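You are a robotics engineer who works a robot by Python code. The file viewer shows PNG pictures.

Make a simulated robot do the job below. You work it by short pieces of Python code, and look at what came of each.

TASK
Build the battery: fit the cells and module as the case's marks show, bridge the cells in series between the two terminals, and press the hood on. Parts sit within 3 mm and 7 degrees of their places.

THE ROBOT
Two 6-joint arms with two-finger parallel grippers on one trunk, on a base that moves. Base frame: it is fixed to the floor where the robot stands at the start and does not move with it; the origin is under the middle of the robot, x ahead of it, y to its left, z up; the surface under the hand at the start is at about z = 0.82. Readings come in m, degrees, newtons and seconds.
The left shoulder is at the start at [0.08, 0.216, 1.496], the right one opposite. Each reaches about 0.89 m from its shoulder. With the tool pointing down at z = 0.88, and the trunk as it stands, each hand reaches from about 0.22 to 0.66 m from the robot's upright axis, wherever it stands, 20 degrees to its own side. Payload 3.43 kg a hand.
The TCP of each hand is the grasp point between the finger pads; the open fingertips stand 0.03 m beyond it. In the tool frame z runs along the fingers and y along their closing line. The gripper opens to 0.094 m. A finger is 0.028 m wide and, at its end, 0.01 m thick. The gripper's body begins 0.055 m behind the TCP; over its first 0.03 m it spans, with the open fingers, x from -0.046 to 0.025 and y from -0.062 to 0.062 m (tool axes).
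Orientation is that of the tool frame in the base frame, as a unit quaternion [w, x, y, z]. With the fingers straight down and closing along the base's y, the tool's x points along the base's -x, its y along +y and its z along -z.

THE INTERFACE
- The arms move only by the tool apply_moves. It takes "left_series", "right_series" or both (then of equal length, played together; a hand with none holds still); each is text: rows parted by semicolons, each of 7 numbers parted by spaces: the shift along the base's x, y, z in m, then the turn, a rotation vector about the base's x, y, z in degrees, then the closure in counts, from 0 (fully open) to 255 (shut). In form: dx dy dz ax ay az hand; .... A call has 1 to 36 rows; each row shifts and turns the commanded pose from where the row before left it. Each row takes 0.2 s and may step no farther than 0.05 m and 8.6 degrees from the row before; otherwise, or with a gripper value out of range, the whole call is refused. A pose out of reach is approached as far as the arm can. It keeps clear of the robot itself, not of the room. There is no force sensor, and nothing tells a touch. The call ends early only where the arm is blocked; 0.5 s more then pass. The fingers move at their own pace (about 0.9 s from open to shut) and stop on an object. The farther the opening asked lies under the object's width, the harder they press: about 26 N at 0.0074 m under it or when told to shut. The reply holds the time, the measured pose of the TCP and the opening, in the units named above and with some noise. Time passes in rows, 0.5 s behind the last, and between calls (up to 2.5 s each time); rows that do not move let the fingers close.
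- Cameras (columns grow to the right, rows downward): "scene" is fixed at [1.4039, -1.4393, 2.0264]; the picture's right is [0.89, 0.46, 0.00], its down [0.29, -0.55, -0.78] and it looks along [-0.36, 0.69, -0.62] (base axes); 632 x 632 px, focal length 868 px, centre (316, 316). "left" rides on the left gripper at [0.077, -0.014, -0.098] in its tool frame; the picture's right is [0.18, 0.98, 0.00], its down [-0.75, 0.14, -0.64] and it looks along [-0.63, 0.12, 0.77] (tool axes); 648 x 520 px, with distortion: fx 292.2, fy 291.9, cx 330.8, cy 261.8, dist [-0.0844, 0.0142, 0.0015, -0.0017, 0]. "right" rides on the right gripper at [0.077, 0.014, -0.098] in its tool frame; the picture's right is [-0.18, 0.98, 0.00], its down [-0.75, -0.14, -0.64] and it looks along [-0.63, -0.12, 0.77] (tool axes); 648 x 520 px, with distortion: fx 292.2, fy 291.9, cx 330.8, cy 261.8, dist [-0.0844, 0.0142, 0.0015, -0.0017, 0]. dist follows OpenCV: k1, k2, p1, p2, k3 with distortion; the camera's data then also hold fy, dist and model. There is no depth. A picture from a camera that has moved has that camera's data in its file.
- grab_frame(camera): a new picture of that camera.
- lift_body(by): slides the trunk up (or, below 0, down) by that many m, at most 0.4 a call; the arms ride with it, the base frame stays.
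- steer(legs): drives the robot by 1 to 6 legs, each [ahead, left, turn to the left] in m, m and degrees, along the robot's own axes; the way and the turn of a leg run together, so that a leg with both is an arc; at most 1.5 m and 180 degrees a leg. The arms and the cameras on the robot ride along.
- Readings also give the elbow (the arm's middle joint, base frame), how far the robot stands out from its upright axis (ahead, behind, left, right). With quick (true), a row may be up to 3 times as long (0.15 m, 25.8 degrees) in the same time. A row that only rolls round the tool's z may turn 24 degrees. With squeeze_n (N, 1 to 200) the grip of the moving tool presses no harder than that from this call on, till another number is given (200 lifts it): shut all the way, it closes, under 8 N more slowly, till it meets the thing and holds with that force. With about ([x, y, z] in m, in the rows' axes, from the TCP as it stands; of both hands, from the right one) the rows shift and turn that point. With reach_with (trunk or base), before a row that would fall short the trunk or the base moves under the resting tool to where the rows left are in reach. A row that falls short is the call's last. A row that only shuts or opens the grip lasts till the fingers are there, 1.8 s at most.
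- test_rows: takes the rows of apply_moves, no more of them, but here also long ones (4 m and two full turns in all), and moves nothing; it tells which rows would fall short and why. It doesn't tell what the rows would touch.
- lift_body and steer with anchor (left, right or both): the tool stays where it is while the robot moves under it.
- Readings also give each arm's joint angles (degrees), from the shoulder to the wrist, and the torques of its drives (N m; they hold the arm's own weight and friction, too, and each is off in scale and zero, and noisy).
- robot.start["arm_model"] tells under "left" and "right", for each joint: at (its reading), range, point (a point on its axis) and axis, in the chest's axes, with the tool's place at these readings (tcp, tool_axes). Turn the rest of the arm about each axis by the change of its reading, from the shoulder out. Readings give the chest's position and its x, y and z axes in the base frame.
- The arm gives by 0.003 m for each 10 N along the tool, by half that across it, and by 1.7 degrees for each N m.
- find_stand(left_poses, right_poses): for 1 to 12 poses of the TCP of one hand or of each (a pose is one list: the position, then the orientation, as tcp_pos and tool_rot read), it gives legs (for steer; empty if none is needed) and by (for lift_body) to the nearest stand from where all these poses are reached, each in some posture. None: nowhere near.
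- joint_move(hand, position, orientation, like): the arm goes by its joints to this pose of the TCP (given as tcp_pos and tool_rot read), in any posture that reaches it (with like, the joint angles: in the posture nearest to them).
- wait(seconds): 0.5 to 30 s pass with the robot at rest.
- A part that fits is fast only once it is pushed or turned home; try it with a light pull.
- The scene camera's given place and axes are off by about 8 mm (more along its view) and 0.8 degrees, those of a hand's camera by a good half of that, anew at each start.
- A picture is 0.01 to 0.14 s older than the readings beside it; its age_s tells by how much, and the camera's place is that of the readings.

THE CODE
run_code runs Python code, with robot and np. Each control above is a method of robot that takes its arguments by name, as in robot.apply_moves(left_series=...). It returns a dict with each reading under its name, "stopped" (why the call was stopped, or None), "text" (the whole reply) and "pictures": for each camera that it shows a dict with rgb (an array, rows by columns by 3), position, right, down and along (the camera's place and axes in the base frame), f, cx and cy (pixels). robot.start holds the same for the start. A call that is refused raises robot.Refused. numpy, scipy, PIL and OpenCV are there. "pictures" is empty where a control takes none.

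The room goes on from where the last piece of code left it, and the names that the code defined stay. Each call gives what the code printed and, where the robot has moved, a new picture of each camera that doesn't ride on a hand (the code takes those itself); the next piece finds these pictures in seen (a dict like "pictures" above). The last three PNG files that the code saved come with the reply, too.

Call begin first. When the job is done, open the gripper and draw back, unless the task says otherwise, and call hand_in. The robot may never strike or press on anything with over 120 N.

Request:
begin()

```text
The code runs in /workdir/runs/start0.
clock: 0.0
left_tcp_pos: [0.5273, 0.0641, 1.0548]
left_tool_rot: [0.0, 0.0, 1.0, 0.0]
left_opening: 0.0938
left_joint angles: [-18.7, 21.3, 0.0, 91.6, 0.0, -112.9, 18.7]
left_joint torques: [-0.34, 14.21, 0.54, 7.92, 0.03, 0.08, -0.03]
left_elbow: [0.237, 0.1616, 1.1701]
right_tcp_pos: [0.5776, -0.3285, 1.0888]
right_tool_rot: [-0.001, 0.0, 1.0, 0.0]
right_opening: 0.0941
right_joint angles: [12.7, 28.6, 0.0, 86.0, 0.0, -114.7, -12.7]
right_joint torques: [-1.39, 18.25, -1.82, 9.9, -0.14, -0.17, 0.01]
right_elbow: [0.2815, -0.2612, 1.1935]
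trunk travel left (down, up): [-0.827, 0.013]
robot x, y, heading: [-0.0003, -0.0019, 0.1]
stands out: [0.625, 0.332, 0.304, 0.39]
chest position: [0.0009, 0.0002, 1.4956]
chest axes: [[1.0, 0.0, -0.0003], [0.0, 1.0, 0.0001], [0.0003, -0.0001, 1.0]]
at 0 s; pictures: scene
```

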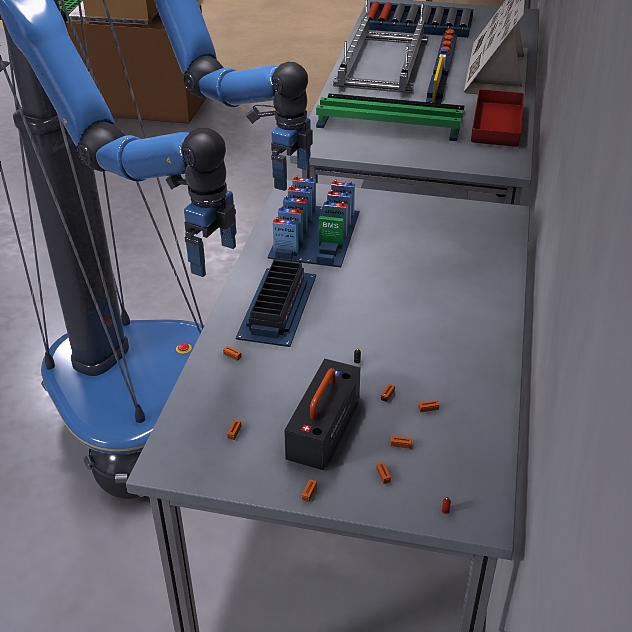

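```python
from PIL import Image
import cv2, json
print(robot.start.keys())
print(robot.start['arm_model'])
def save(p,name,scale=1,box=None):
    im=Image.fromarray(p['rgb'] if isinstance(p,dict) else p)
    if box: im=im.crop(box)
    if scale!=1: im=im.resize((int(im.width*scale),int(im.height*scale)),Image.LANCZOS)
    im.save(name)
l=robot.grab_frame(camera='left'); r=robot.grab_frame(camera='right')
print(l['text'])
print({k:v for k,v in l['pictures']['left'].items() if k!='rgb'})
save(l['pictures']['left'],'l.png',2); save(r['pictures']['right'],'r.png',2)
save(robot.start['pictures']['scene'],'s.png',3,(190,150,490,540))
```

```text
dict_keys(['stopped', 'text', 'clock', 'left_tcp_pos', 'left_tool_rot', 'left_opening', 'left_joint angles', 'left_joint torques', 'left_elbow', 'right_tcp_pos', 'right_tool_rot', 'right_opening', 'right_joint angles', 'right_joint torques', 'right_elbow', 'trunk travel left (down, up)', 'robot x, y, heading', 'stands out', 'chest position', 'chest axes', 'pictures', 'arm_model'])
{'left': {'at': [-18.74, 21.26, 0.0, 91.64, 0.0, -112.89, 18.74], 'range': [[-107.0, 107.0], [-66.0, 124.0], [0.0, 0.0], [2.0, 147.0], [-164.0, 164.0], [-115.0, 115.0], [-172.0, 172.0]], 'point': [[0.0796, 0.2157, 0.1021], [0.0796, 0.2157, 0.0002], [0.117, 0.203, -0.1011], [0.2368, 0.1624, -0.3241], [0.3391, 0.1277, -0.3186], [0.5274, 0.0638, -0.2346], [0.5275, 0.0638, -0.3046]], 'axis': [[-0.0003, 0.0001, 1.0], [-0.3213, -0.947, 0.0], [0.0, 0.0, 0.0], [-0.3213, -0.947, 0.0], [-0.8723, 0.296, -0.3892], [-0.3213, -0.947, -0.0001], [-0.0003, 0.0, 1.0]], 'slides': [False, False, False, False, False, False, False], 'tcp': [0.5275, 0.0638, -0.4396], 'tool_axes': [[-1.0, 0.0, -0.0003], [0.0, 1.0, 0.0], [0.0003, 0.0, -1.0]]}, 'right': {'at': [12.74, 28.64, 0.0, 86.04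, 0.0, -114.67, -12.74], 'range': [[-107.0, 107.0], [-66.0, 124.0], [0.0, 0.0], [2.0, 147.0], [-164.0, 164.0], [-115.0, 115.0], [-172.0, 172.0]], 'point': [[0.0796, -0.2155, 0.1021], [0.0796, -0.2155, 0.0002], [0.1305, -0.227, -0.0952], [0.2808, -0.261, -0.3001], [0.3859, -0.2848, -0.2912], [0.5773, -0.3281, -0.201], [0.5773, -0.3281, -0.271]], 'axis': [[0.0003, -0.0001, -1.0], [-0.2206, -0.9754, 0.0], [0.0, 0.0, 0.0], [-0.2206, -0.9754, 0.0], [0.8862, -0.2004, 0.4178], [-0.2206, -0.9754, 0.0001], [0.0004, -0.0002, -1.0]], 'slides': [False, False, False, False, False, False, False], 'tcp': [0.5774, -0.3281, -0.406], 'tool_axes': [[-1.0, 0.0001, -0.0004], [0.0001, 1.0, -0.0002], [0.0004, -0.0002, -1.0]]}}
taken
{'position': array([0.4512, 0.0485, 1.1529]), 'right': array([-1.831e-01,  9.831e-01, -4.000e-04]), 'down': array([0.7539, 0.1407, 0.6418]), 'along': array([ 0.631 ,  0.1173, -0.7669]), 'f': 292.2, 'cx': 330.8, 'cy': 261.8, 'fy': 291.9, 'dist': array([-0.0844,  0.0142,  0.0015, -0.0017,  0.    ]), 'model': 'radial', 'age_s': 0.042}
at 0 s; pictures: l.png, r.png, s.png
```

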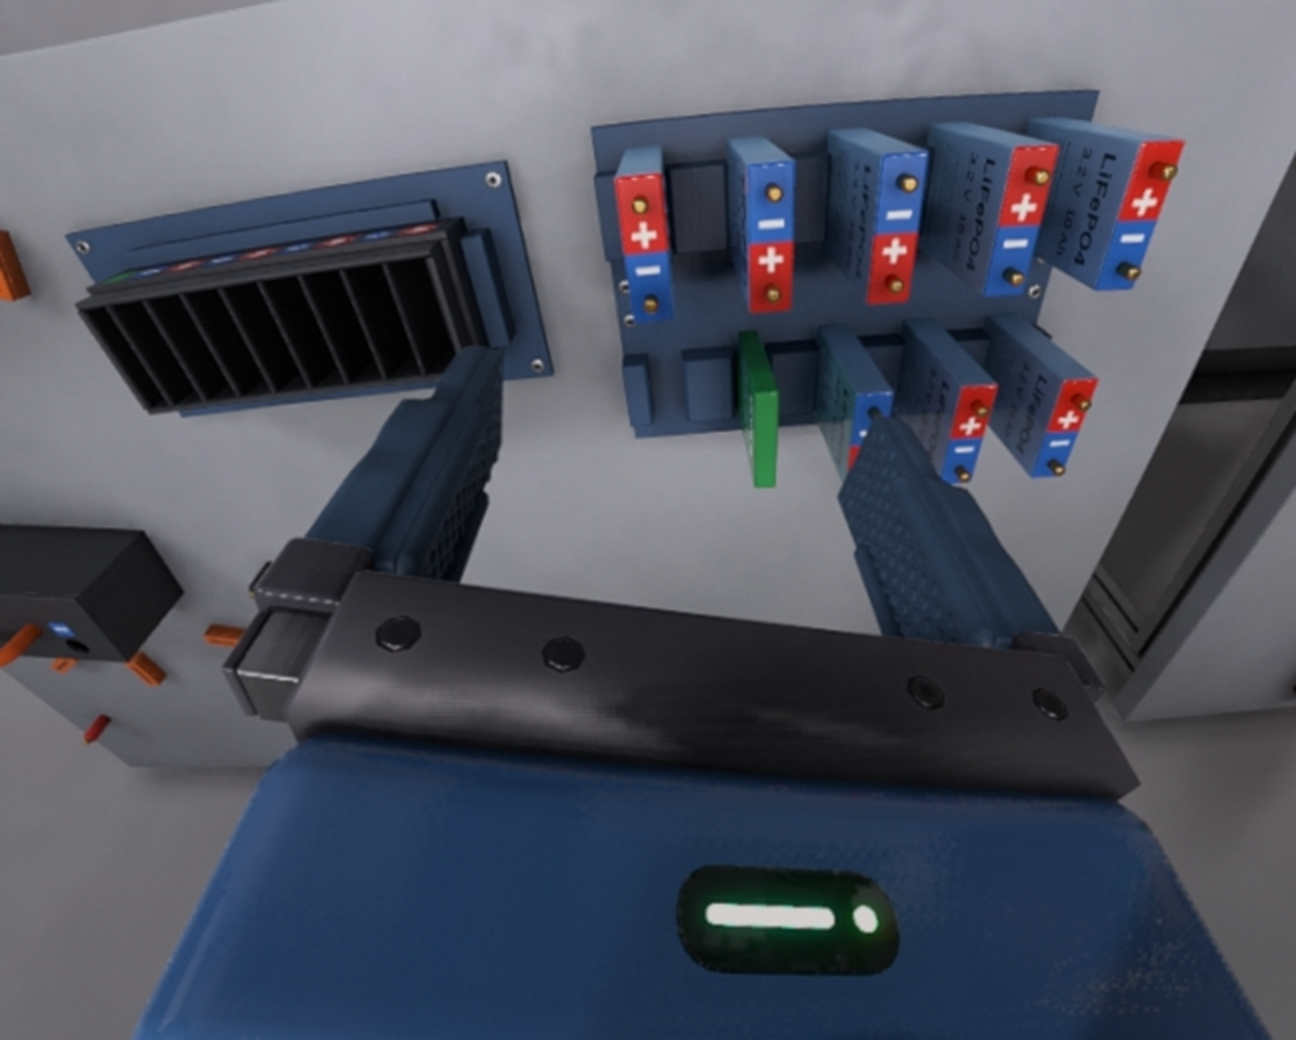

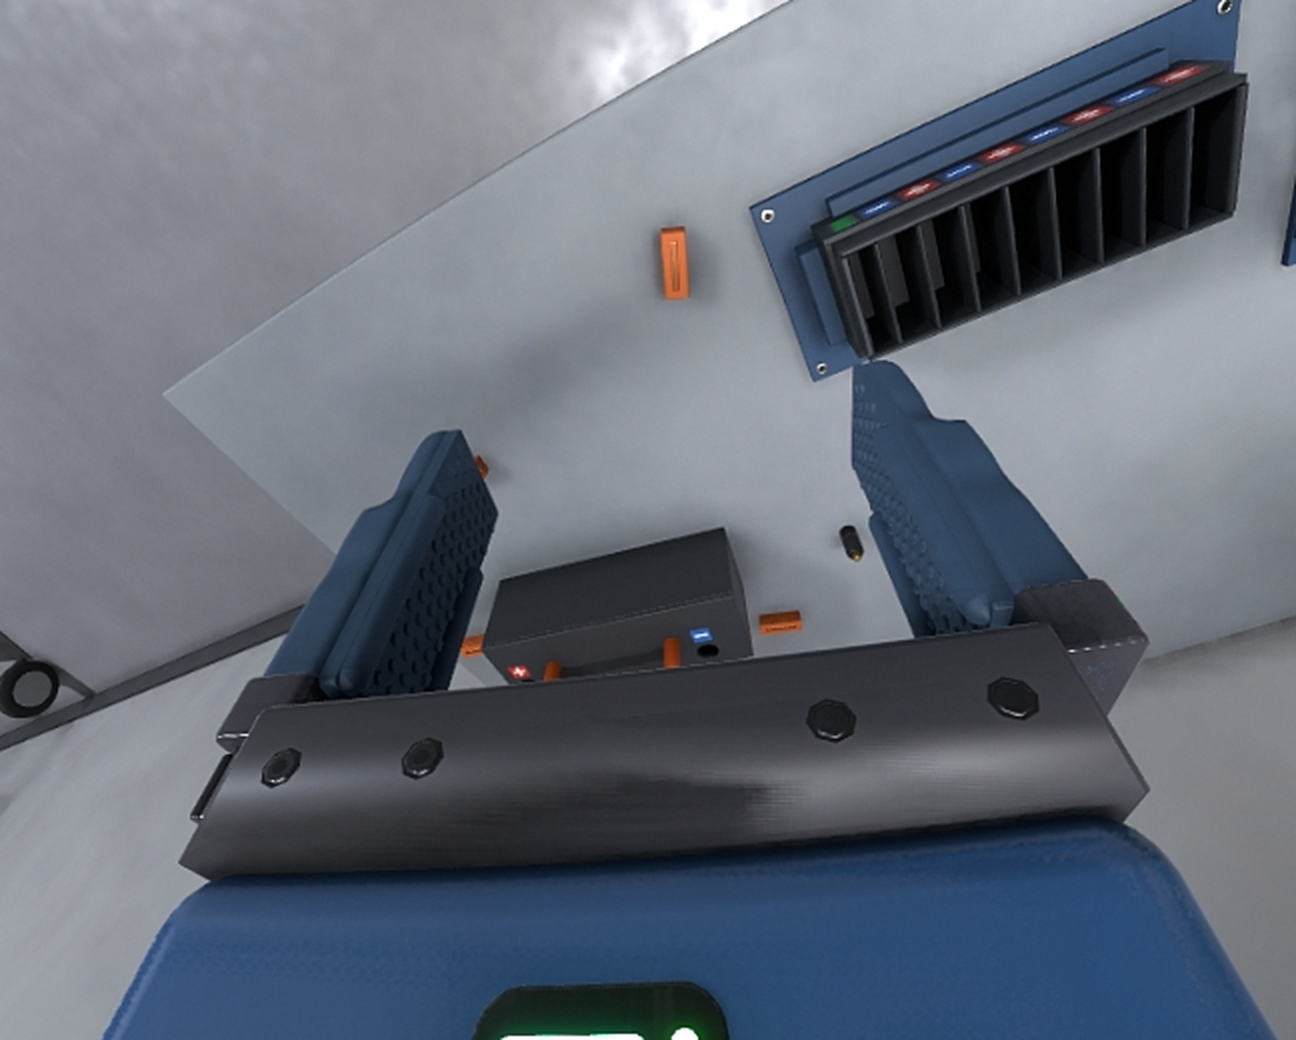

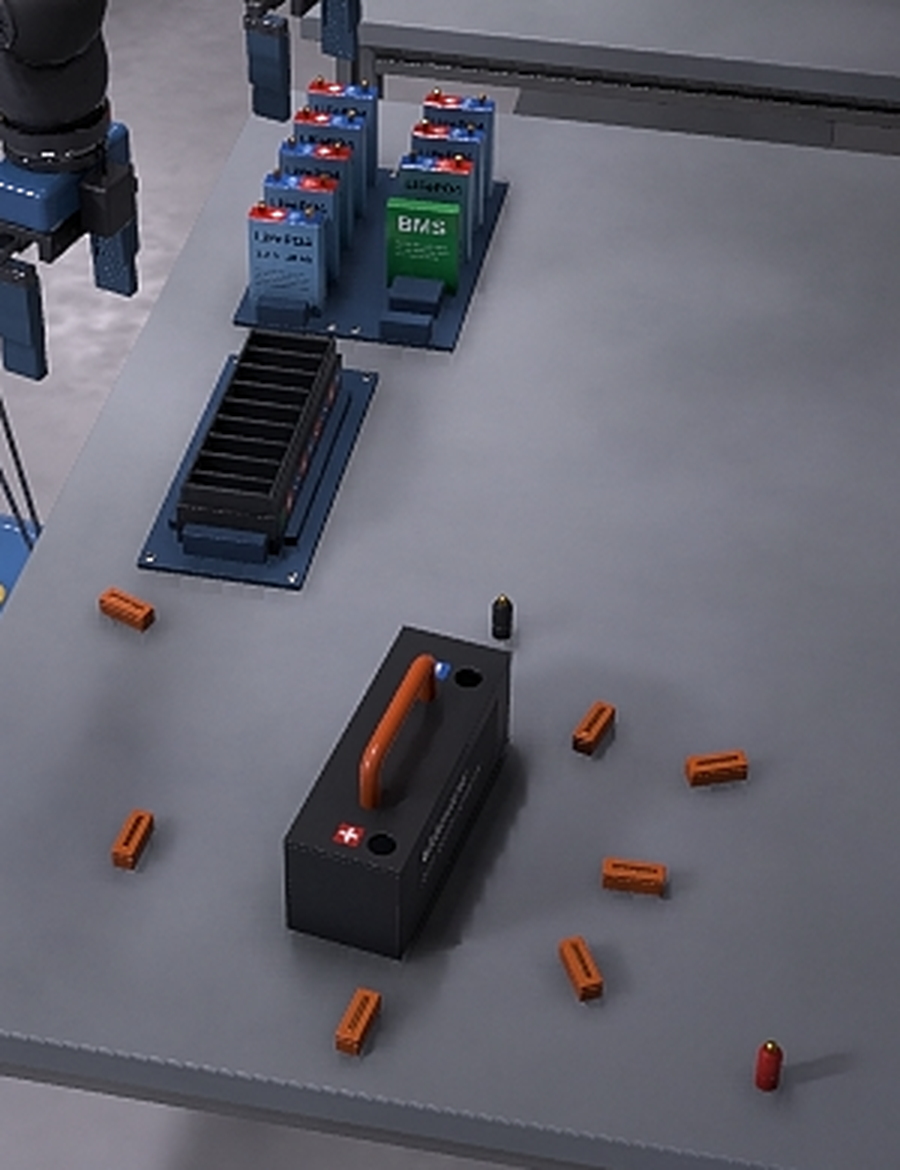

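```python
from scipy.spatial.transform import Rotation as Rot
from scipy.optimize import least_squares
import pickle, time
np.set_printoptions(precision=4,suppress=True,linewidth=160)
print(l.keys())
def q2R(q): return Rot.from_quat([q[1],q[2],q[3],q[0]])
def R2q(R):
    q=R.as_quat(); return [q[3],q[0],q[1],q[2]]
def camR(p): 
    M=np.array([p['right'],p['down'],p['along']]).T
    U,S,Vt=np.linalg.svd(M); return U@Vt
def K(p): return np.array([[p['f'],0,p['cx']],[0,p.get('fy',p['f']),p['cy']],[0,0,1.]])
def ray(p,uv):
    uv=np.array(uv,float).reshape(-1,1,2)
    n=cv2.undistortPointsIter(uv,K(p),np.array(p.get('dist',np.zeros(5)),float),None,None,(3,50,1e-9)).reshape(-1,2)
    d=np.c_[n,np.ones(len(n))]@camR(p).T
    return d/np.linalg.norm(d,axis=1)[:,None]
def onz(p,uv,z):
    d=ray(p,uv); o=np.array(p['position']); return (o+d*((z-o[2])/d[:,2])[:,None]).squeeze()
def proj(p,X):
    X=np.array(X,float).reshape(-1,3); c=(X-p['position'])@camR(p)
    uv,_=cv2.projectPoints(c,np.zeros(3),np.zeros(3),K(p),np.array(p.get('dist',np.zeros(5)),float))
    return uv.reshape(-1,2).squeeze()
def tri(obs):
    A=np.zeros((3,3));b=np.zeros(3)
    for p,uv in obs:
        d=ray(p,uv)[0]; M=np.eye(3)-np.outer(d,d); A+=M; b+=M@p['position']
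    X=np.linalg.solve(A,b)
    return X,[np.round(proj(p,X)-uv,1) for p,uv in obs]
S0=robot.start['pictures']['scene']; L0=l['pictures']['left']; R0=r['pictures']['right']
def s3(u,v): return (190+u/3-0.33,150+v/3-0.33)
for n,uv in dict(b1=(127,612),b2=(133,842),b3=(357,1024),b4=(581,970),b5=(634,879),b6=(717,770),b7=(594,730),blk=(502,630),red=(768,1080),hoodc=(400,957),hoodc2=(288,928),pl1=(138,567),pl2=(300,588),pl3=(378,373),rk1=(234,323),rk2=(454,350),rk3=(508,183)).items():
    print(n,onz(S0,s3(*uv),0.825))
print(tri([(L0,(83/2,246/2)),(R0,(768/2,215/2)),(S0,s3(149,559))]))
print(tri([(L0,(493/2,180/2)),(R0,(1225/2,6/2))]))
print(tri([(L0,(640/2,205/2)),(S0,s3(265,209))]))
print(tri([(L0,(651/2,304/2)),(S0,s3(310,212))]))
print(tri([(L0,(80/2,307/2)),(R0,(831/2,243/2)),(S0,s3(182,485))]))
print(tri([(L0,(150/2,412/2)),(R0,(868/2,358/2)),(S0,s3(274,497))]))
print(tri([(L0,(445/2,237/2)),(R0,(1247/2,74/2)),(S0,s3(250,333))]))
```

```text
dict_keys(['stopped', 'text', 'taken', 'pictures'])
b1 [ 0.6048 -0.2955  0.825 ]
b2 [ 0.7266 -0.4833  0.825 ]
b3 [ 0.9225 -0.5482  0.825 ]
b4 [ 1.0227 -0.4486  0.825 ]
b5 [ 1.0215 -0.3649  0.825 ]
b6 [ 1.0313 -0.2503  0.825 ]
b7 [ 0.9444 -0.253   0.825 ]
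blk [ 0.8466 -0.1904  0.825 ]
red [ 1.1528 -0.4745  0.825 ]
hoodc [ 0.9211 -0.4901  0.825 ]
hoodc2 [ 0.8495 -0.5012  0.825 ]
pl1 [ 0.5857 -0.2499  0.825 ]
pl2 [ 0.6999 -0.2163  0.825 ]
pl3 [0.6276 0.0411 0.825 ]
rk1 [0.4921 0.0484 0.825 ]
rk2 [0.6668 0.0971 0.825 ]
rk3 [0.5963 0.3459 0.825 ]
(array([ 0.5854, -0.2567,  0.8279]), [array([-0.9,  5.5]), array([10.2,  1. ]), array([-5.5,  3.4])])
(array([ 0.5168, -0.0268,  0.8198]), [array([0.1, 1.2]), array([ 0.1, -1.3])])
(array([0.5047, 0.0565, 0.9293]), [array([ 8.1, 18. ]), array([-5.5,  1.2])])
(array([0.5394, 0.0672, 0.9284]), [array([ 8.1, 15.7]), array([-5.4,  2. ])])
(array([ 0.5968, -0.2282,  0.8752]), [array([-2.7,  3.7]), array([15.1,  4.1]), array([-6.2,  5. ])])
(array([ 0.6612, -0.2104,  0.875 ]), [array([0.6, 7.1]), array([11.3,  1.4]), array([-6.5,  5.2])])
(array([ 0.5425, -0.0338,  0.8706]), [array([ 3.4, 10.5]), array([13.5, -2.6]), array([-5. ,  4.1])])
at 0 s; pictures: none, as the robot has not moved
```

```python
st=robot.wait(seconds=0.5); print(st['text'])
P=[]
for i in range(5):
    st=robot.wait(seconds=0.5); P.append(list(st['left_tcp_pos'])+list(st['left_tool_rot'])+list(st['robot x, y, heading']))
print(np.array(P))
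t=time.time(); g=robot.grab_frame(camera='left'); print(time.time()-t, g['pictures']['left']['position'],g['pictures']['left']['along'])
g=robot.grab_frame(camera='left'); print(g['pictures']['left']['position'],g['pictures']['left']['along'])
print(robot.test_rows(left_series='0 0 0.03 0 0 0 0'))
```

```text
clock: 0.5
left_tcp_pos: [0.5273, 0.0641, 1.0548]
left_tool_rot: [0.0, 0.0, 1.0, 0.0]
left_opening: 0.0938
left_joint angles: [-18.7, 21.3, 0.0, 91.6, 0.0, -112.9, 18.7]
left_joint torques: [-0.37, 14.05, 0.37, 7.89, 0.03, 0.07, -0.05]
left_elbow: [0.237, 0.1616, 1.1701]
right_tcp_pos: [0.5777, -0.3285, 1.0889]
right_tool_rot: [-0.001, 0.0, 1.0, 0.0]
right_opening: 0.0941
right_joint angles: [12.7, 28.6, 0.0, 86.0, 0.0, -114.7, -12.7]
right_joint torques: [-1.27, 18.37, -1.84, 9.87, -0.13, -0.21, 0.02]
right_elbow: [0.2815, -0.2612, 1.1935]
trunk travel left (down, up): [-0.827, 0.013]
robot x, y, heading: [-0.0003, -0.0019, 0.1]
stands out: [0.625, 0.332, 0.304, 0.39]
chest position: [0.0009, 0.0002, 1.4956]
chest axes: [[1.0, 0.0, -0.0003], [0.0, 1.0, 0.0001], [0.0003, -0.0001, 1.0]]
[[ 0.5273  0.0641  1.0548  0.      0.      1.      0.     -0.0003 -0.0019  0.1   ]
 [ 0.5273  0.0641  1.0548  0.      0.      1.      0.     -0.0003 -0.0019  0.1   ]
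 [ 0.5273  0.0641  1.0548  0.      0.      1.      0.     -0.0003 -0.0019  0.1   ]
 [ 0.5273  0.0641  1.0548  0.      0.      1.      0.     -0.0003 -0.0019  0.1   ]
 [ 0.5273  0.0641  1.0548  0.      0.      1.      0.     -0.0003 -0.0019  0.1   ]]
1.5247783660888672 [0.4512 0.0485 1.1529] [ 0.631   0.1173 -0.7669]
[0.4512 0.0485 1.1529] [ 0.631   0.1173 -0.7669]
{'stopped': None, 'text': 'left hand would fall short: row 1 (row 1: joint 5 at its end (1 is at the shoulder); short by 0.015 m and 0.0 degrees; no clear posture reaches the last pose from here; it does with the base 0.0 m ahead and 0.1 to the left; it does with the tool turned by [-15.0, 0.0, 0.0] degrees about the base axes; with reach_with the robot looks for a place from which the rows are in reach)', 'left hand would fall short': 'row 1 (row 1: joint 5 at its end (1 is at the shoulder); short by 0.015 m and 0.0 degrees; no clear posture reaches the last pose from here; it does with the base 0.0 m ahead and 0.1 to the left; it does with the tool turned by [-15.0, 0.0, 0.0] degrees about the base axes; with reach_with the robot looks for a place from which the rows are in reach)', 'pictures': {}}
at 3 s; pictures: scene
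```

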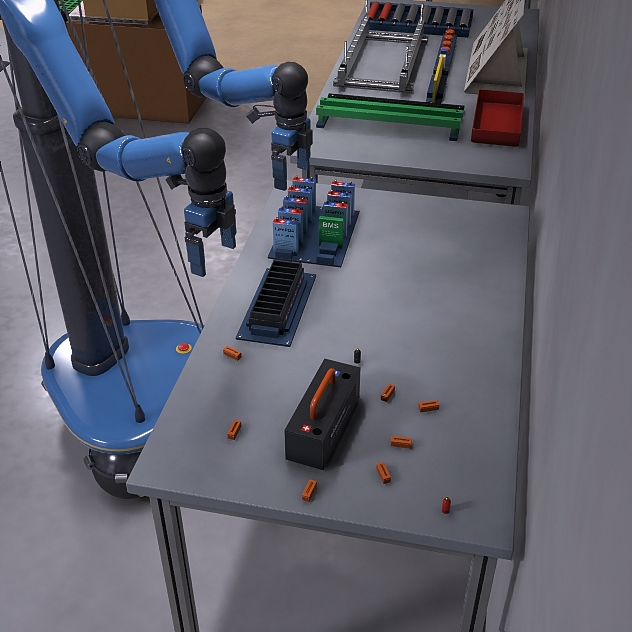

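```python
TH=np.radians(16)
def Rdown(yaw=0,tilt=0,roll=0):
    # yaw about base z; tilt>0: fingers point back towards the camera side (camera looks more straight down)
    return Rot.from_euler('z',yaw,degrees=True)*Rot.from_euler('y',tilt,degrees=True)*Rot.from_euler('x',roll,degrees=True)*q2R([0,0,1,0])
grip={'left':0,'right':0}
def pose(h): return np.array(st[h+'_tcp_pos'],float), q2R(st[h+'_tool_rot'])
def fmt(rows): return '; '.join(' '.join('%.5f'%x for x in r_[:6])+' %d'%r_[6] for r_ in rows)
def mv(h,rows,**kw):
    global st
    for i in range(0,len(rows),36):
        st=robot.apply_moves(**{h+'_series':fmt(rows[i:i+36])},**kw)
        if st['stopped']: print('STOPPED',st['stopped']); break
    grip[h]=rows[-1][6]
    return st
def seg(d,rv,g,step=0.03,astep=7):
    n=int(max(1,np.ceil(np.linalg.norm(d)/step),np.ceil(np.linalg.norm(rv)/astep)))
    return [list(np.array(d)/n)+list(np.array(rv)/n)+[g]]*n
def goto(h,p=None,R=None,g=None,step=0.03,astep=7,test=True,**kw):
    p0,R0_=pose(h)
    p=p0 if p is None else np.array(p,float); R=R0_ if R is None else R
    rows=seg(p-p0,(R*R0_.inv()).as_rotvec(degrees=True),grip[h] if g is None else g,step,astep)
    if test and len(rows)<=36:
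        t=robot.test_rows(**{h+'_series':fmt(rows)})
        if 'fall short' in t['text'] and 'row ' in t['text']:
            print('NOT REACHABLE',t['text']); return False
    mv(h,rows,**kw)
    p1,R1=pose(h)
    e=np.linalg.norm(p1-p); ea=np.degrees((R*R1.inv()).magnitude())
    if e>0.0015 or ea>0.7: print('goto err',(p1-p),ea)
    return not st['stopped']
shots=[]
def shot(h,name=None,scale=2):
    p=dict(robot.grab_frame(camera=h)['pictures'][h]); p['hand']=h; p['tcp']=pose(h)[0]; p['q']=st[h+'_tool_rot']; p['open']=st[h+'_opening']; p['id']=len(shots)
    shots.append(p)
    if name: save(p,name,scale)
    return p
print(robot.test_rows(left_series='0 0 -0.03 0 0 0 0')['text'])
shot('left'); shot('right')
print(goto('left',[0.56,0.16,1.03],Rdown(16,20))); shot('left','a.png')
print(st['left_tcp_pos'],st['left_joint angles'])
print(goto('left',[0.58,-0.08,1.0],Rdown(16,20))); shot('left','b.png')
print(st['left_tcp_pos'],st['left_joint angles'])
```

```text
every row is in reach
NOT REACHABLE left hand would fall short: row 2, 3, 4 (row 2: joint 5 at its end (1 is at the shoulder); short by 0.017 m and 4.0 degrees; no clear posture reaches the last pose from here; it does with the base 0.0 m ahead and 0.1 to the left; it does with the tool turned by [-14.0, -4.0, 5.0] degrees about the base axes; with reach_with the robot looks for a place from which the rows are in reach)
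False
[0.5273, 0.0641, 1.0548] [-18.7, 21.3, 0.0, 91.6, 0.0, -112.9, 18.7]
NOT REACHABLE left hand would fall short: row 6 (row 6: the arm is stretched; short by 0.017 m and 3.0 degrees; the last pose is in reach with the trunk moved by -0.05 m; with reach_with the robot looks for a place from which the rows are in reach)
False
[0.5273, 0.0641, 1.0548] [-18.7, 21.3, 0.0, 91.6, 0.0, -112.9, 18.7]
at 3 s; pictures: scene, a.png, b.png
```

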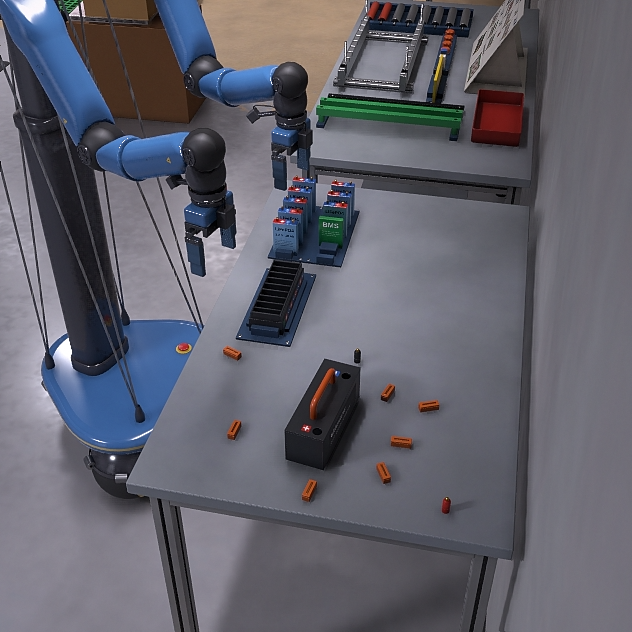

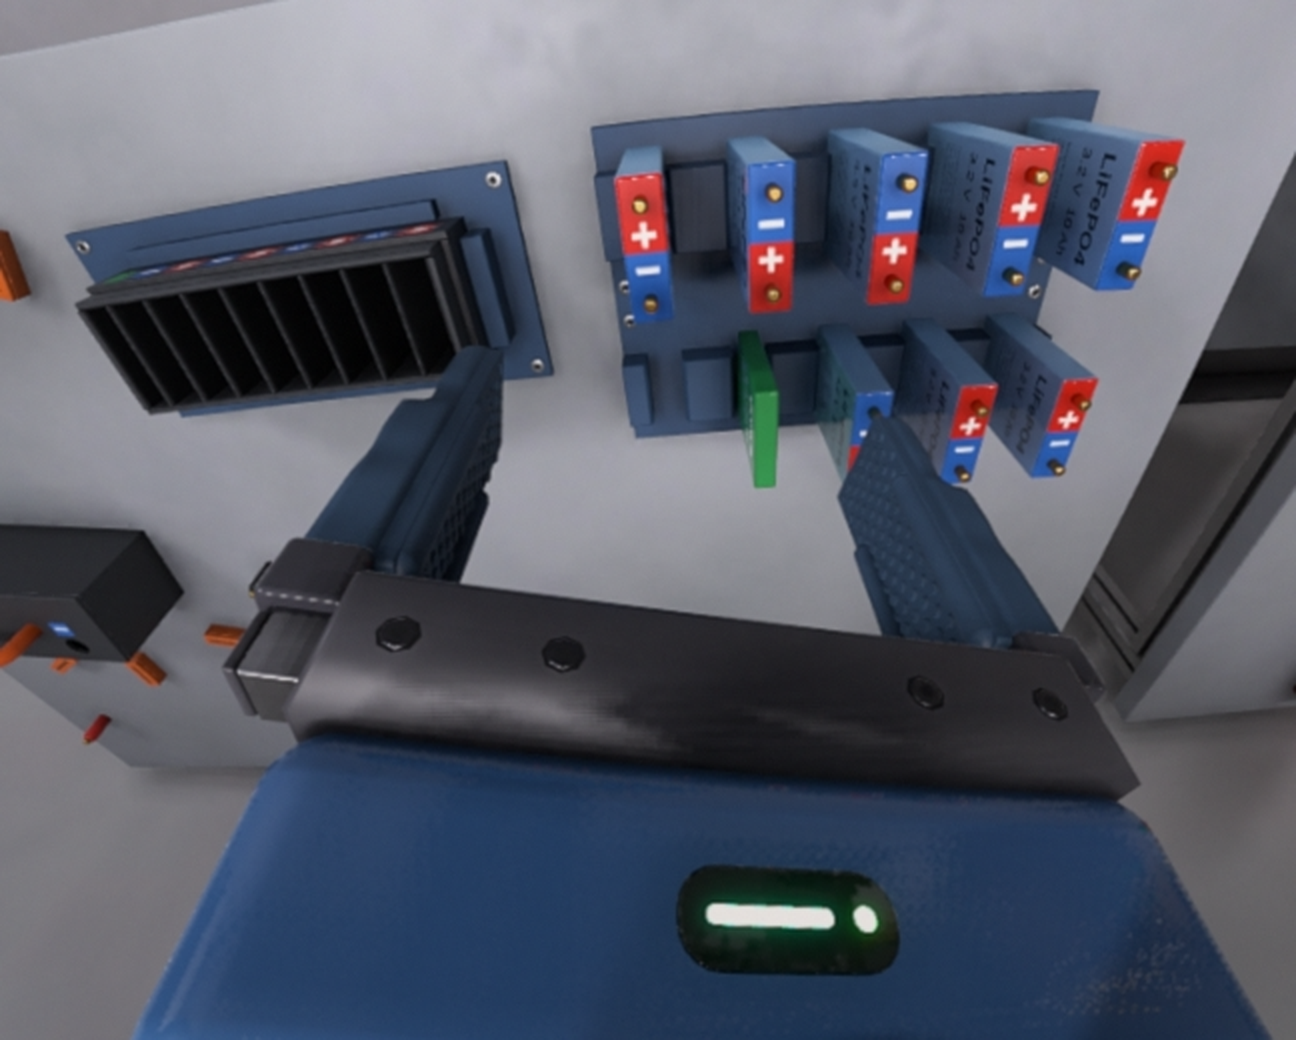

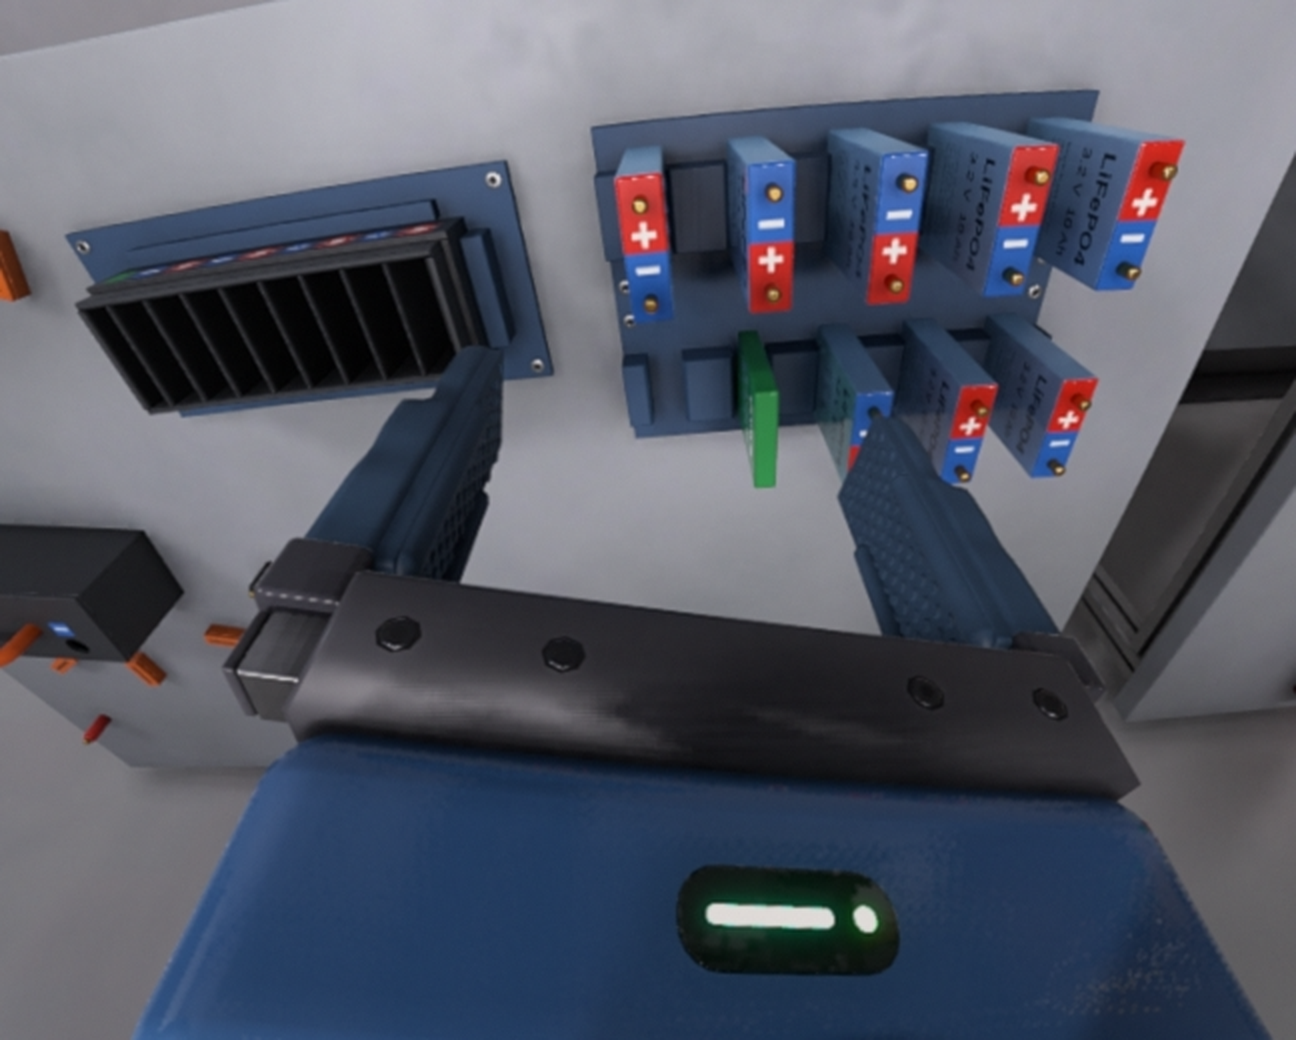

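```python
AM=robot.start['arm_model']
def fk_chest(h,q):
    m=AM[h]; T=np.eye(4)
    for j in range(7):
        a=np.array(m['axis'][j]); 
        if np.linalg.norm(a)<0.5: continue
        a=a/np.linalg.norm(a); Rj=Rot.from_rotvec(a*np.radians(q[j]-m['at'][j])).as_matrix(); pt=np.array(m['point'][j])
        Tj=np.eye(4); Tj[:3,:3]=Rj; Tj[:3,3]=pt-Rj@pt; T=T@Tj
    T0=np.eye(4); T0[:3,:3]=np.array(m['tool_axes']).T; T0[:3,3]=m['tcp']
    return T@T0
def chestT(s=None):
    s=s or st; T=np.eye(4); T[:3,:3]=np.array(s['chest axes']).T; T[:3,3]=s['chest position']; return T
def mkchest(x,y,hd,z=1.4956):
    T=np.eye(4); T[:3,:3]=Rot.from_euler('z',hd,degrees=True).as_matrix(); T[:3,3]=[x,y,z]; return T
def ik(h,p,R,C=None,q0=None):
    C=chestT() if C is None else C
    idx=[0,1,3,4,5,6]; q0=np.array(st[h+'_joint angles'] if q0 is None else q0,float)
    def f(x):
        q=q0.copy(); q[idx]=x; T=C@fk_chest(h,q)
        return np.r_[(T[:3,3]-p)*5,(Rot.from_matrix(T[:3,:3])*R.inv()).as_rotvec()]
    s=least_squares(f,q0[idx]); q=q0.copy(); q[idx]=s.x
    rg=np.array(AM[h]['range']); marg=np.minimum(q-rg[:,0],rg[:,1]-q)[idx].min()
    return np.round(q,1),round(float(np.abs(s.fun).max()),4),round(float(marg),1)
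for z in (0.85,0.92,1.0,1.04,1.08,1.12):
    print(z,[ (lambda o:(int(o[0][3]),int(o[0][5])) if o[1]<1e-3 else None)(ik('left',[0.08+d,0.216,z],Rdown())) for d in (0.25,0.3,0.35,0.4,0.45,0.5,0.55,0.6,0.63)])
```

```text
0.85 [(97, -81), (90, -82), (82, -82), (71, -80), (58, -76), (38, -69), None, None, None]
0.92 [(111, -94), (104, -95), (96, -95), (87, -93), (75, -91), (61, -86), (41, -77), None, None]
1.0 [(124, -108), (117, -109), (109, -109), (100, -108), (89, -105), (77, -101), (61, -95), (38, -84), None]
1.04 [(130, -116), (123, -117), (114, -116), (105, -115), (95, -112), (83, -107), (68, -102), (48, -93), (28, -83)]
1.08 [(135, -125), (128, -125), (119, -124), (110, -121), (99, -118), (87, -114), (73, -108), (56, -100), (40, -93)]
1.12 [(140, -133), (132, -133), (123, -131), (113, -128), (103, -125), (91, -120), (78, -114), (61, -106), (47, -100)]
at 3 s; pictures: none, as the robot has not moved
```

```python
e1=onz(L0,(0,57/2),0.82); e2=onz(L0,(290/2,0),0.82); e3=onz(R0,(163/2,394/2),0.82); e4=onz(R0,(790/2,0),0.82)
print(e1,e2,e3,e4, np.degrees(np.arctan2(*(e2-e1)[[0,1]])), np.degrees(np.arctan2(*(e4-e3)[[0,1]])))
a=onz(L0,(83/2,246/2),0.825); b=onz(L0,(493/2,180/2),0.825); print(a,b,np.degrees(np.arctan2(*(b-a)[[0,1]])))
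a=onz(L0,(593/2,127/2),0.825); b=onz(L0,(1098/2,91/2),0.825); print(a,b,np.degrees(np.arctan2(*(b-a)[[0,1]])))
def uv_(p,th=16):
    t=np.radians(th); return np.array([p[0]*np.cos(t)+p[1]*np.sin(t),-p[0]*np.sin(t)+p[1]*np.cos(t),p[2]])
print('edge',uv_(e1),uv_(e2),uv_(e3),uv_(e4))
for n,px in dict(c1=(646,252),c2=(771,241),c3=(897,232),c4=(1019,226),c5=(1138,220),bms=(765,438),c7=(967,438),c8=(1066,430)).items():
    print(n,uv_(onz(L0,np.array(px)/2,0.918)))
for px in [(80,307),(150,412),(445,237)]: print(uv_(onz(L0,np.array(px)/2,0.875)))
for px in [(831,243),(868,358),(1247,74),(1235,215)]: print(uv_(onz(R0,np.array(px)/2,0.875)))
for n,uv in dict(b1=(127,612),b2=(133,842),b3=(357,1024),b4=(581,970),b5=(634,879),b6=(717,770),b7=(594,730),blk=(502,630),red=(768,1080),hoodc=(400,957),hoodc2=(288,928),pl1=(138,567)).items():
    print(n,uv_(onz(S0,s3(*uv),0.825)))
for px in [(127,485),(513,550),(528,207)]: print(uv_(onz(S0,px,0.82)))
for px in [(165,445),(98,445),(42,370),(185,322)]: print(uv_(onz(S0,px,0.22)))
```

```text
[ 0.4949 -0.2646  0.82  ] [ 0.4538 -0.1198  0.82  ] [ 0.6143 -0.7042  0.82  ] [ 0.4855 -0.2472  0.82  ] -15.884412721642738 -15.735659681995385
[ 0.5801 -0.2558  0.825 ] [ 0.5147 -0.0257  0.825 ] -15.873190679786598
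[0.4829 0.0211 0.825 ] [0.4161 0.255  0.825 ] -15.939602919430731
edge [ 0.4028 -0.3907  0.82  ] [ 0.4031 -0.2403  0.82  ] [ 0.3964 -0.8462  0.82  ] [ 0.3986 -0.3715  0.82  ]
c1 [ 0.5071 -0.0895  0.918 ]
c2 [ 0.5072 -0.0417  0.918 ]
c3 [0.5072 0.0063 0.918 ]
c4 [0.5076 0.0539 0.918 ]
c5 [0.5073 0.1018 0.918 ]
bms [ 0.5952 -0.0432  0.918 ]
c7 [0.6032 0.0541 0.918 ]
c8 [0.6024 0.103  0.918 ]
[ 0.5077 -0.3784  0.875 ]
[ 0.5688 -0.3791  0.875 ]
[ 0.5018 -0.1807  0.875 ]
[ 0.5003 -0.3968  0.875 ]
[ 0.5702 -0.3959  0.875 ]
[ 0.5076 -0.1971  0.875 ]
[ 0.5737 -0.1965  0.875 ]
b1 [ 0.5    -0.4507  0.825 ]
b2 [ 0.5652 -0.6649  0.825 ]
b3 [ 0.7357 -0.7813  0.825 ]
b4 [ 0.8595 -0.7131  0.825 ]
b5 [ 0.8813 -0.6324  0.825 ]
b6 [ 0.9223 -0.5248  0.825 ]
b7 [ 0.8381 -0.5035  0.825 ]
blk [ 0.7613 -0.4164  0.825 ]
red [ 0.9774 -0.7739  0.825 ]
hoodc [ 0.7504 -0.725   0.825 ]
hoodc2 [ 0.6784 -0.7159  0.825 ]
pl1 [ 0.4941 -0.4017  0.825 ]
[ 0.4127 -0.8294  0.82  ]
[ 1.0948 -0.8318  0.82  ]
[1.1033 0.2849 0.82  ]
[ 0.1953 -0.2023  0.22  ]
[ 0.0104 -0.2404  0.22  ]
[-0.2839  0.0205  0.22  ]
[0.0751 0.3367 0.22  ]
at 3 s; pictures: none, as the robot has not moved
```

```python
st=robot.steer(legs=[[0,0,15.8],[0.015,-0.33,0]]); print(st['text'])
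TH=15.9
RT=Rot.from_euler('z',TH,degrees=True)
def W(u,v,z): return RT.apply([u,v,z])
def U(p): return RT.inv().apply(p)
print(U(st['chest position']),U(st['left_tcp_pos']),U(st['right_tcp_pos']))
shot('left','a.png'); shot('right','b.png')
```

```text
clock: 6.6
left_tcp_pos: [0.5945, -0.1068, 1.0561]
left_tool_rot: [0.0, -0.138, 0.99, -0.001]
left_opening: 0.0938
left_joint angles: [-18.7, 21.3, 0.0, 91.6, 0.0, -112.9, 18.7]
left_joint torques: [-0.38, 13.91, 0.46, 8.27, 0.14, 0.15, -0.09]
left_elbow: [0.2878, -0.094, 1.1709]
right_tcp_pos: [0.7502, -0.4692, 1.0903]
right_tool_rot: [0.0, -0.138, 0.99, 0.0]
right_opening: 0.0941
right_joint angles: [12.7, 28.6, 0.0, 86.1, 0.0, -114.7, -12.7]
right_joint torques: [-1.25, 17.9, -1.86, 9.94, -0.25, -0.17, 0.05]
right_elbow: [0.447, -0.4916, 1.1938]
trunk travel left (down, up): [-0.827, 0.013]
robot x, y, heading: [0.1062, -0.3182, 16.1]
stands out: [0.625, 0.374, 0.361, 0.388]
chest position: [0.1046, -0.3118, 1.4958]
chest axes: [[0.9618, 0.2736, 0.0], [-0.2736, 0.9618, -0.0023], [-0.0006, 0.0022, 1.0]]
[ 0.0152 -0.3285  1.4958] [ 0.5425 -0.2656  1.0561] [ 0.593  -0.6568  1.0903]
at 7 s; pictures: scene, a.png, b.png
```

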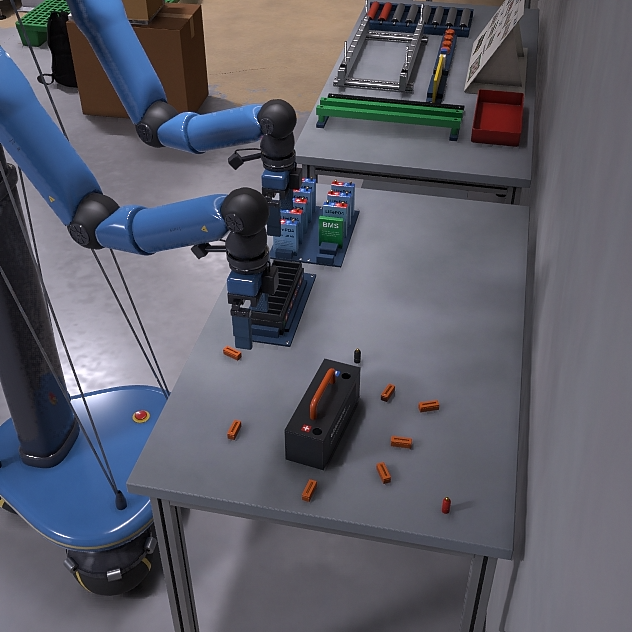

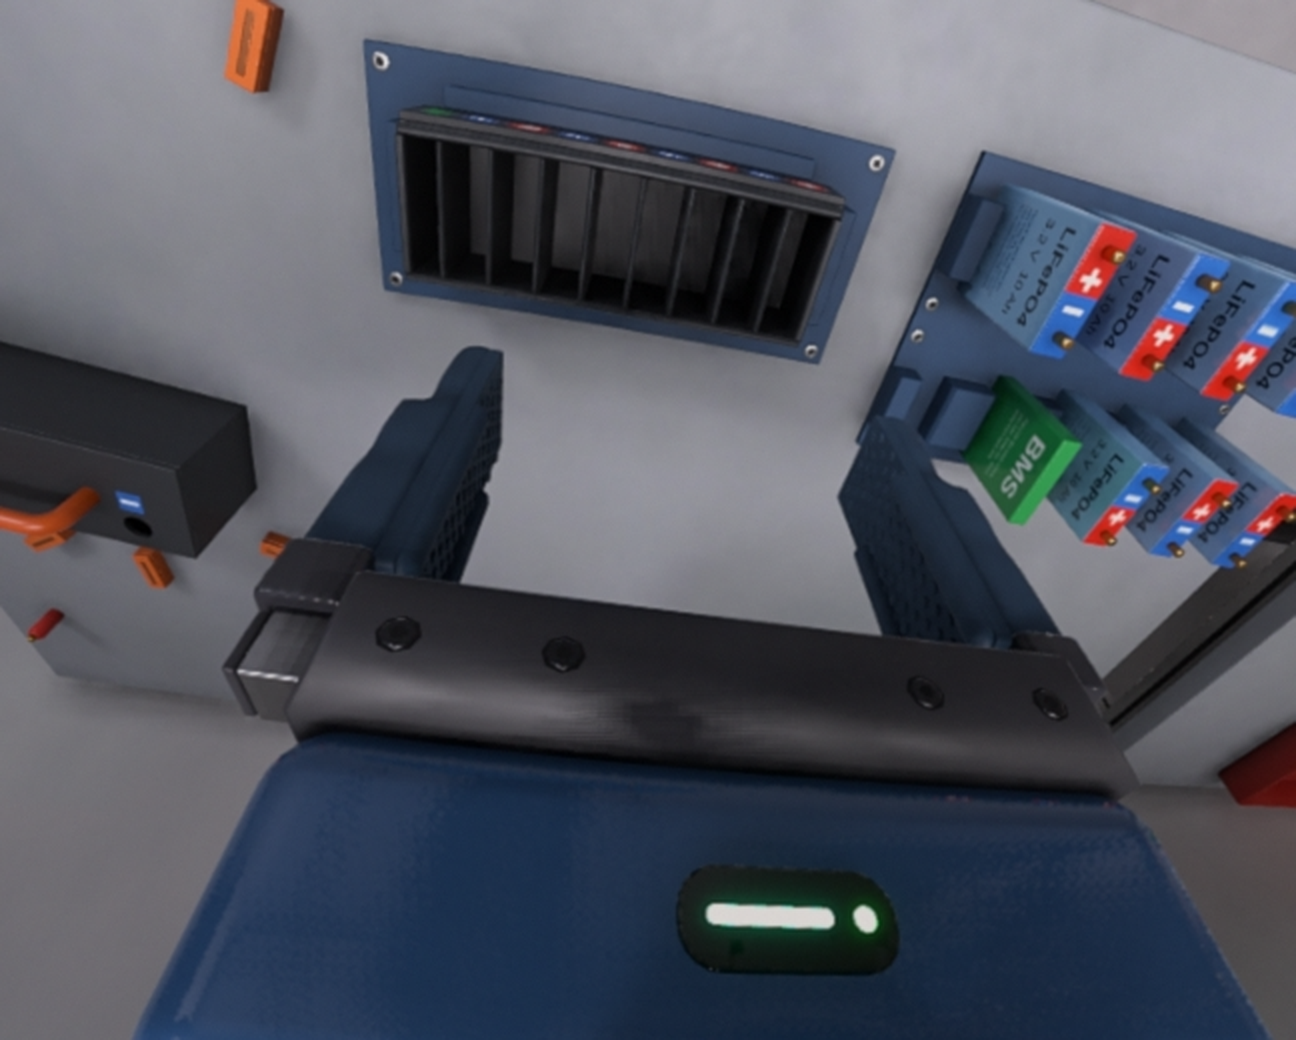

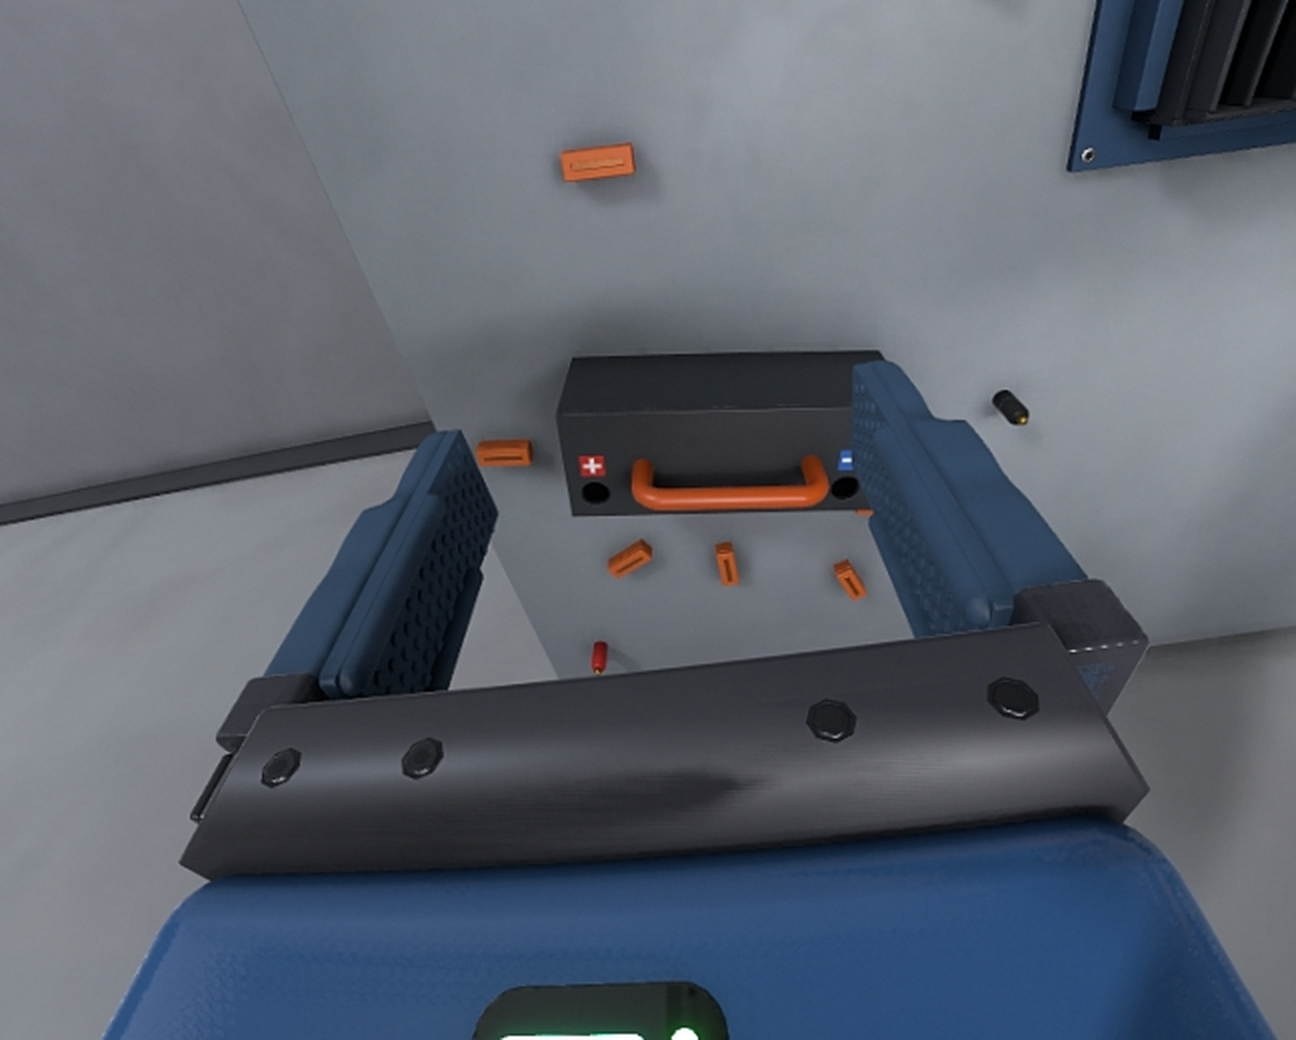

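```python
def RU(yaw=0,tilt=0,roll=0): return Rdown(TH+yaw,tilt,roll)
def go(h,u,v,z,yaw=0,tilt=0,roll=0,**kw): return goto(h,W(u,v,z),RU(yaw,tilt,roll),**kw)
def chk(h,u,v,z,yaw=0,tilt=0,roll=0): return ik(h,W(u,v,z),RU(yaw,tilt,roll))
views=[(0.54,-0.29,0.98,0,0,0),(0.50,-0.29,0.97,0,-20,0),(0.55,-0.29,0.96,0,12,0),(0.55,-0.27,1.0,45,0,0),(0.55,-0.25,1.0,90,0,0),(0.54,-0.26,1.0,135,0,0),(0.54,-0.28,1.0,60,0,0),(0.54,-0.30,1.0,-45,0,0),(0.54,-0.30,1.0,-90,0,0),(0.54,-0.28,1.0,-135,0,0),
(0.54,-0.2,1.02,-60,0,0),(0.55,-0.1,1.02,0,0,0),(0.56,0.0,1.02,0,0,0),(0.56,0.03,1.02,50,0,0),(0.56,0.0,1.02,90,0,0),(0.56,0.0,1.02,-90,0,0),(0.58,0.05,1.02,0,0,0),(0.52,0.0,1.03,0,-25,0),(0.52,-0.15,1.03,0,-20,20),(0.52,-0.15,1.03,0,-20,-20)]
for v in views: print(v,chk('left',*v))
```

```text
(0.54, -0.29, 0.98, 0, 0, 0) (array([-21.6,  20.1,   0. ,  79.5,  -0.1, -99.7,  21.6]), 0.0, 15.3)
(0.5, -0.29, 0.97, 0, -20, 0) (array([-27.8,   3.6,   0. ,  97.7,  -9.3, -83.6,  27.3]), 0.0, 31.4)
(0.55, -0.29, 0.96, 0, 12, 0) (array([ -19.5,   29.5,    0. ,   60.3,    3.9, -101.1,   19.9]), 0.0, 13.9)
(0.55, -0.27, 1.0, 45, 0, 0) (array([ -19. ,   20.8,    0. ,   82.1,   -0.1, -102.9,   63.9]), 0.0, 12.1)
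(0.55, -0.25, 1.0, 90, 0, 0) (array([ -16.7,   19.8,    0. ,   83.6,   -0.1, -103.4,  106.7]), 0.0, 11.6)
(0.54, -0.26, 1.0, 135, 0, 0) (array([ -18.2,   18.7,    0. ,   85.2,   -0.1, -104. ,  153.2]), 0.0, 11.0)
(0.54, -0.28, 1.0, 60, 0, 0) (array([ -20.5,   19.8,    0. ,   83.6,   -0.1, -103.4,   80.5]), 0.0, 11.6)
(0.54, -0.3, 1.0, -45, 0, 0) (array([ -22.7,   21. ,    0. ,   81.7,   -0.1, -102.8,  -22.3]), 0.0, 12.2)
(0.54, -0.3, 1.0, -90, 0, 0) (array([ -22.7,   21. ,    0. ,   81.7,   -0.1, -102.8,  -67.3]), 0.0, 12.2)
(0.54, -0.28, 1.0, -135, 0, 0) (array([ -20.5,   19.8,    0. ,   83.6,   -0.1, -103.4, -114.5]), 0.0, 11.6)
(0.54, -0.2, 1.02, -60, 0, 0) (array([ -11. ,   16.9,    0. ,   91.6,   -0.1, -108.5,  -49. ]), 0.0, 6.5)
(0.55, -0.1, 1.02, 0, 0, 0) (array([   1.7,   17.2,    0. ,   91.2,   -0.1, -108.4,   -1.7]), 0.0, 6.6)
(0.56, 0.0, 1.02, 0, 0, 0) (array([  13.7,   20.9,    0. ,   85.7,   -0.1, -106.5,  -13.7]), 0.0, 8.5)
(0.56, 0.03, 1.02, 50, 0, 0) (array([  17.2,   22.2,    0. ,   83.7,   -0.1, -105.9,   32.8]), 0.0, 9.1)
(0.56, 0.0, 1.02, 90, 0, 0) (array([  13.7,   20.9,    0. ,   85.7,   -0.1, -106.5,   76.2]), 0.0, 8.5)
(0.56, 0.0, 1.02, -90, 0, 0) (array([  13.7,   20.9,    0. ,   85.7,   -0.1, -106.5, -103.7]), 0.0, 8.5)
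(0.58, 0.05, 1.02, 0, 0, 0) (array([  18.6,   26.4,    0. ,   77. ,   -0.1, -103.4,  -18.7]), 0.0, 11.6)
(0.52, 0.0, 1.03, 0, -25, 0) (array([ 18.6,   1.7,   0. , 109.7,   7.6, -87.6, -17.3]), 0.0, 27.4)
(0.52, -0.15, 1.03, 0, -20, 20) (array([-16.5,   4.2,   0. , 105.8, -25.1, -96. ,  14.3]), 0.0, 19.0)
(0.52, -0.15, 1.03, 0, -20, -20) (array([  5.4,   2.1,   0. , 108.4,  21.6, -92.2,  -4.6]), 0.0, 22.8)
at 7 s; pictures: none, as the robot has not moved
```

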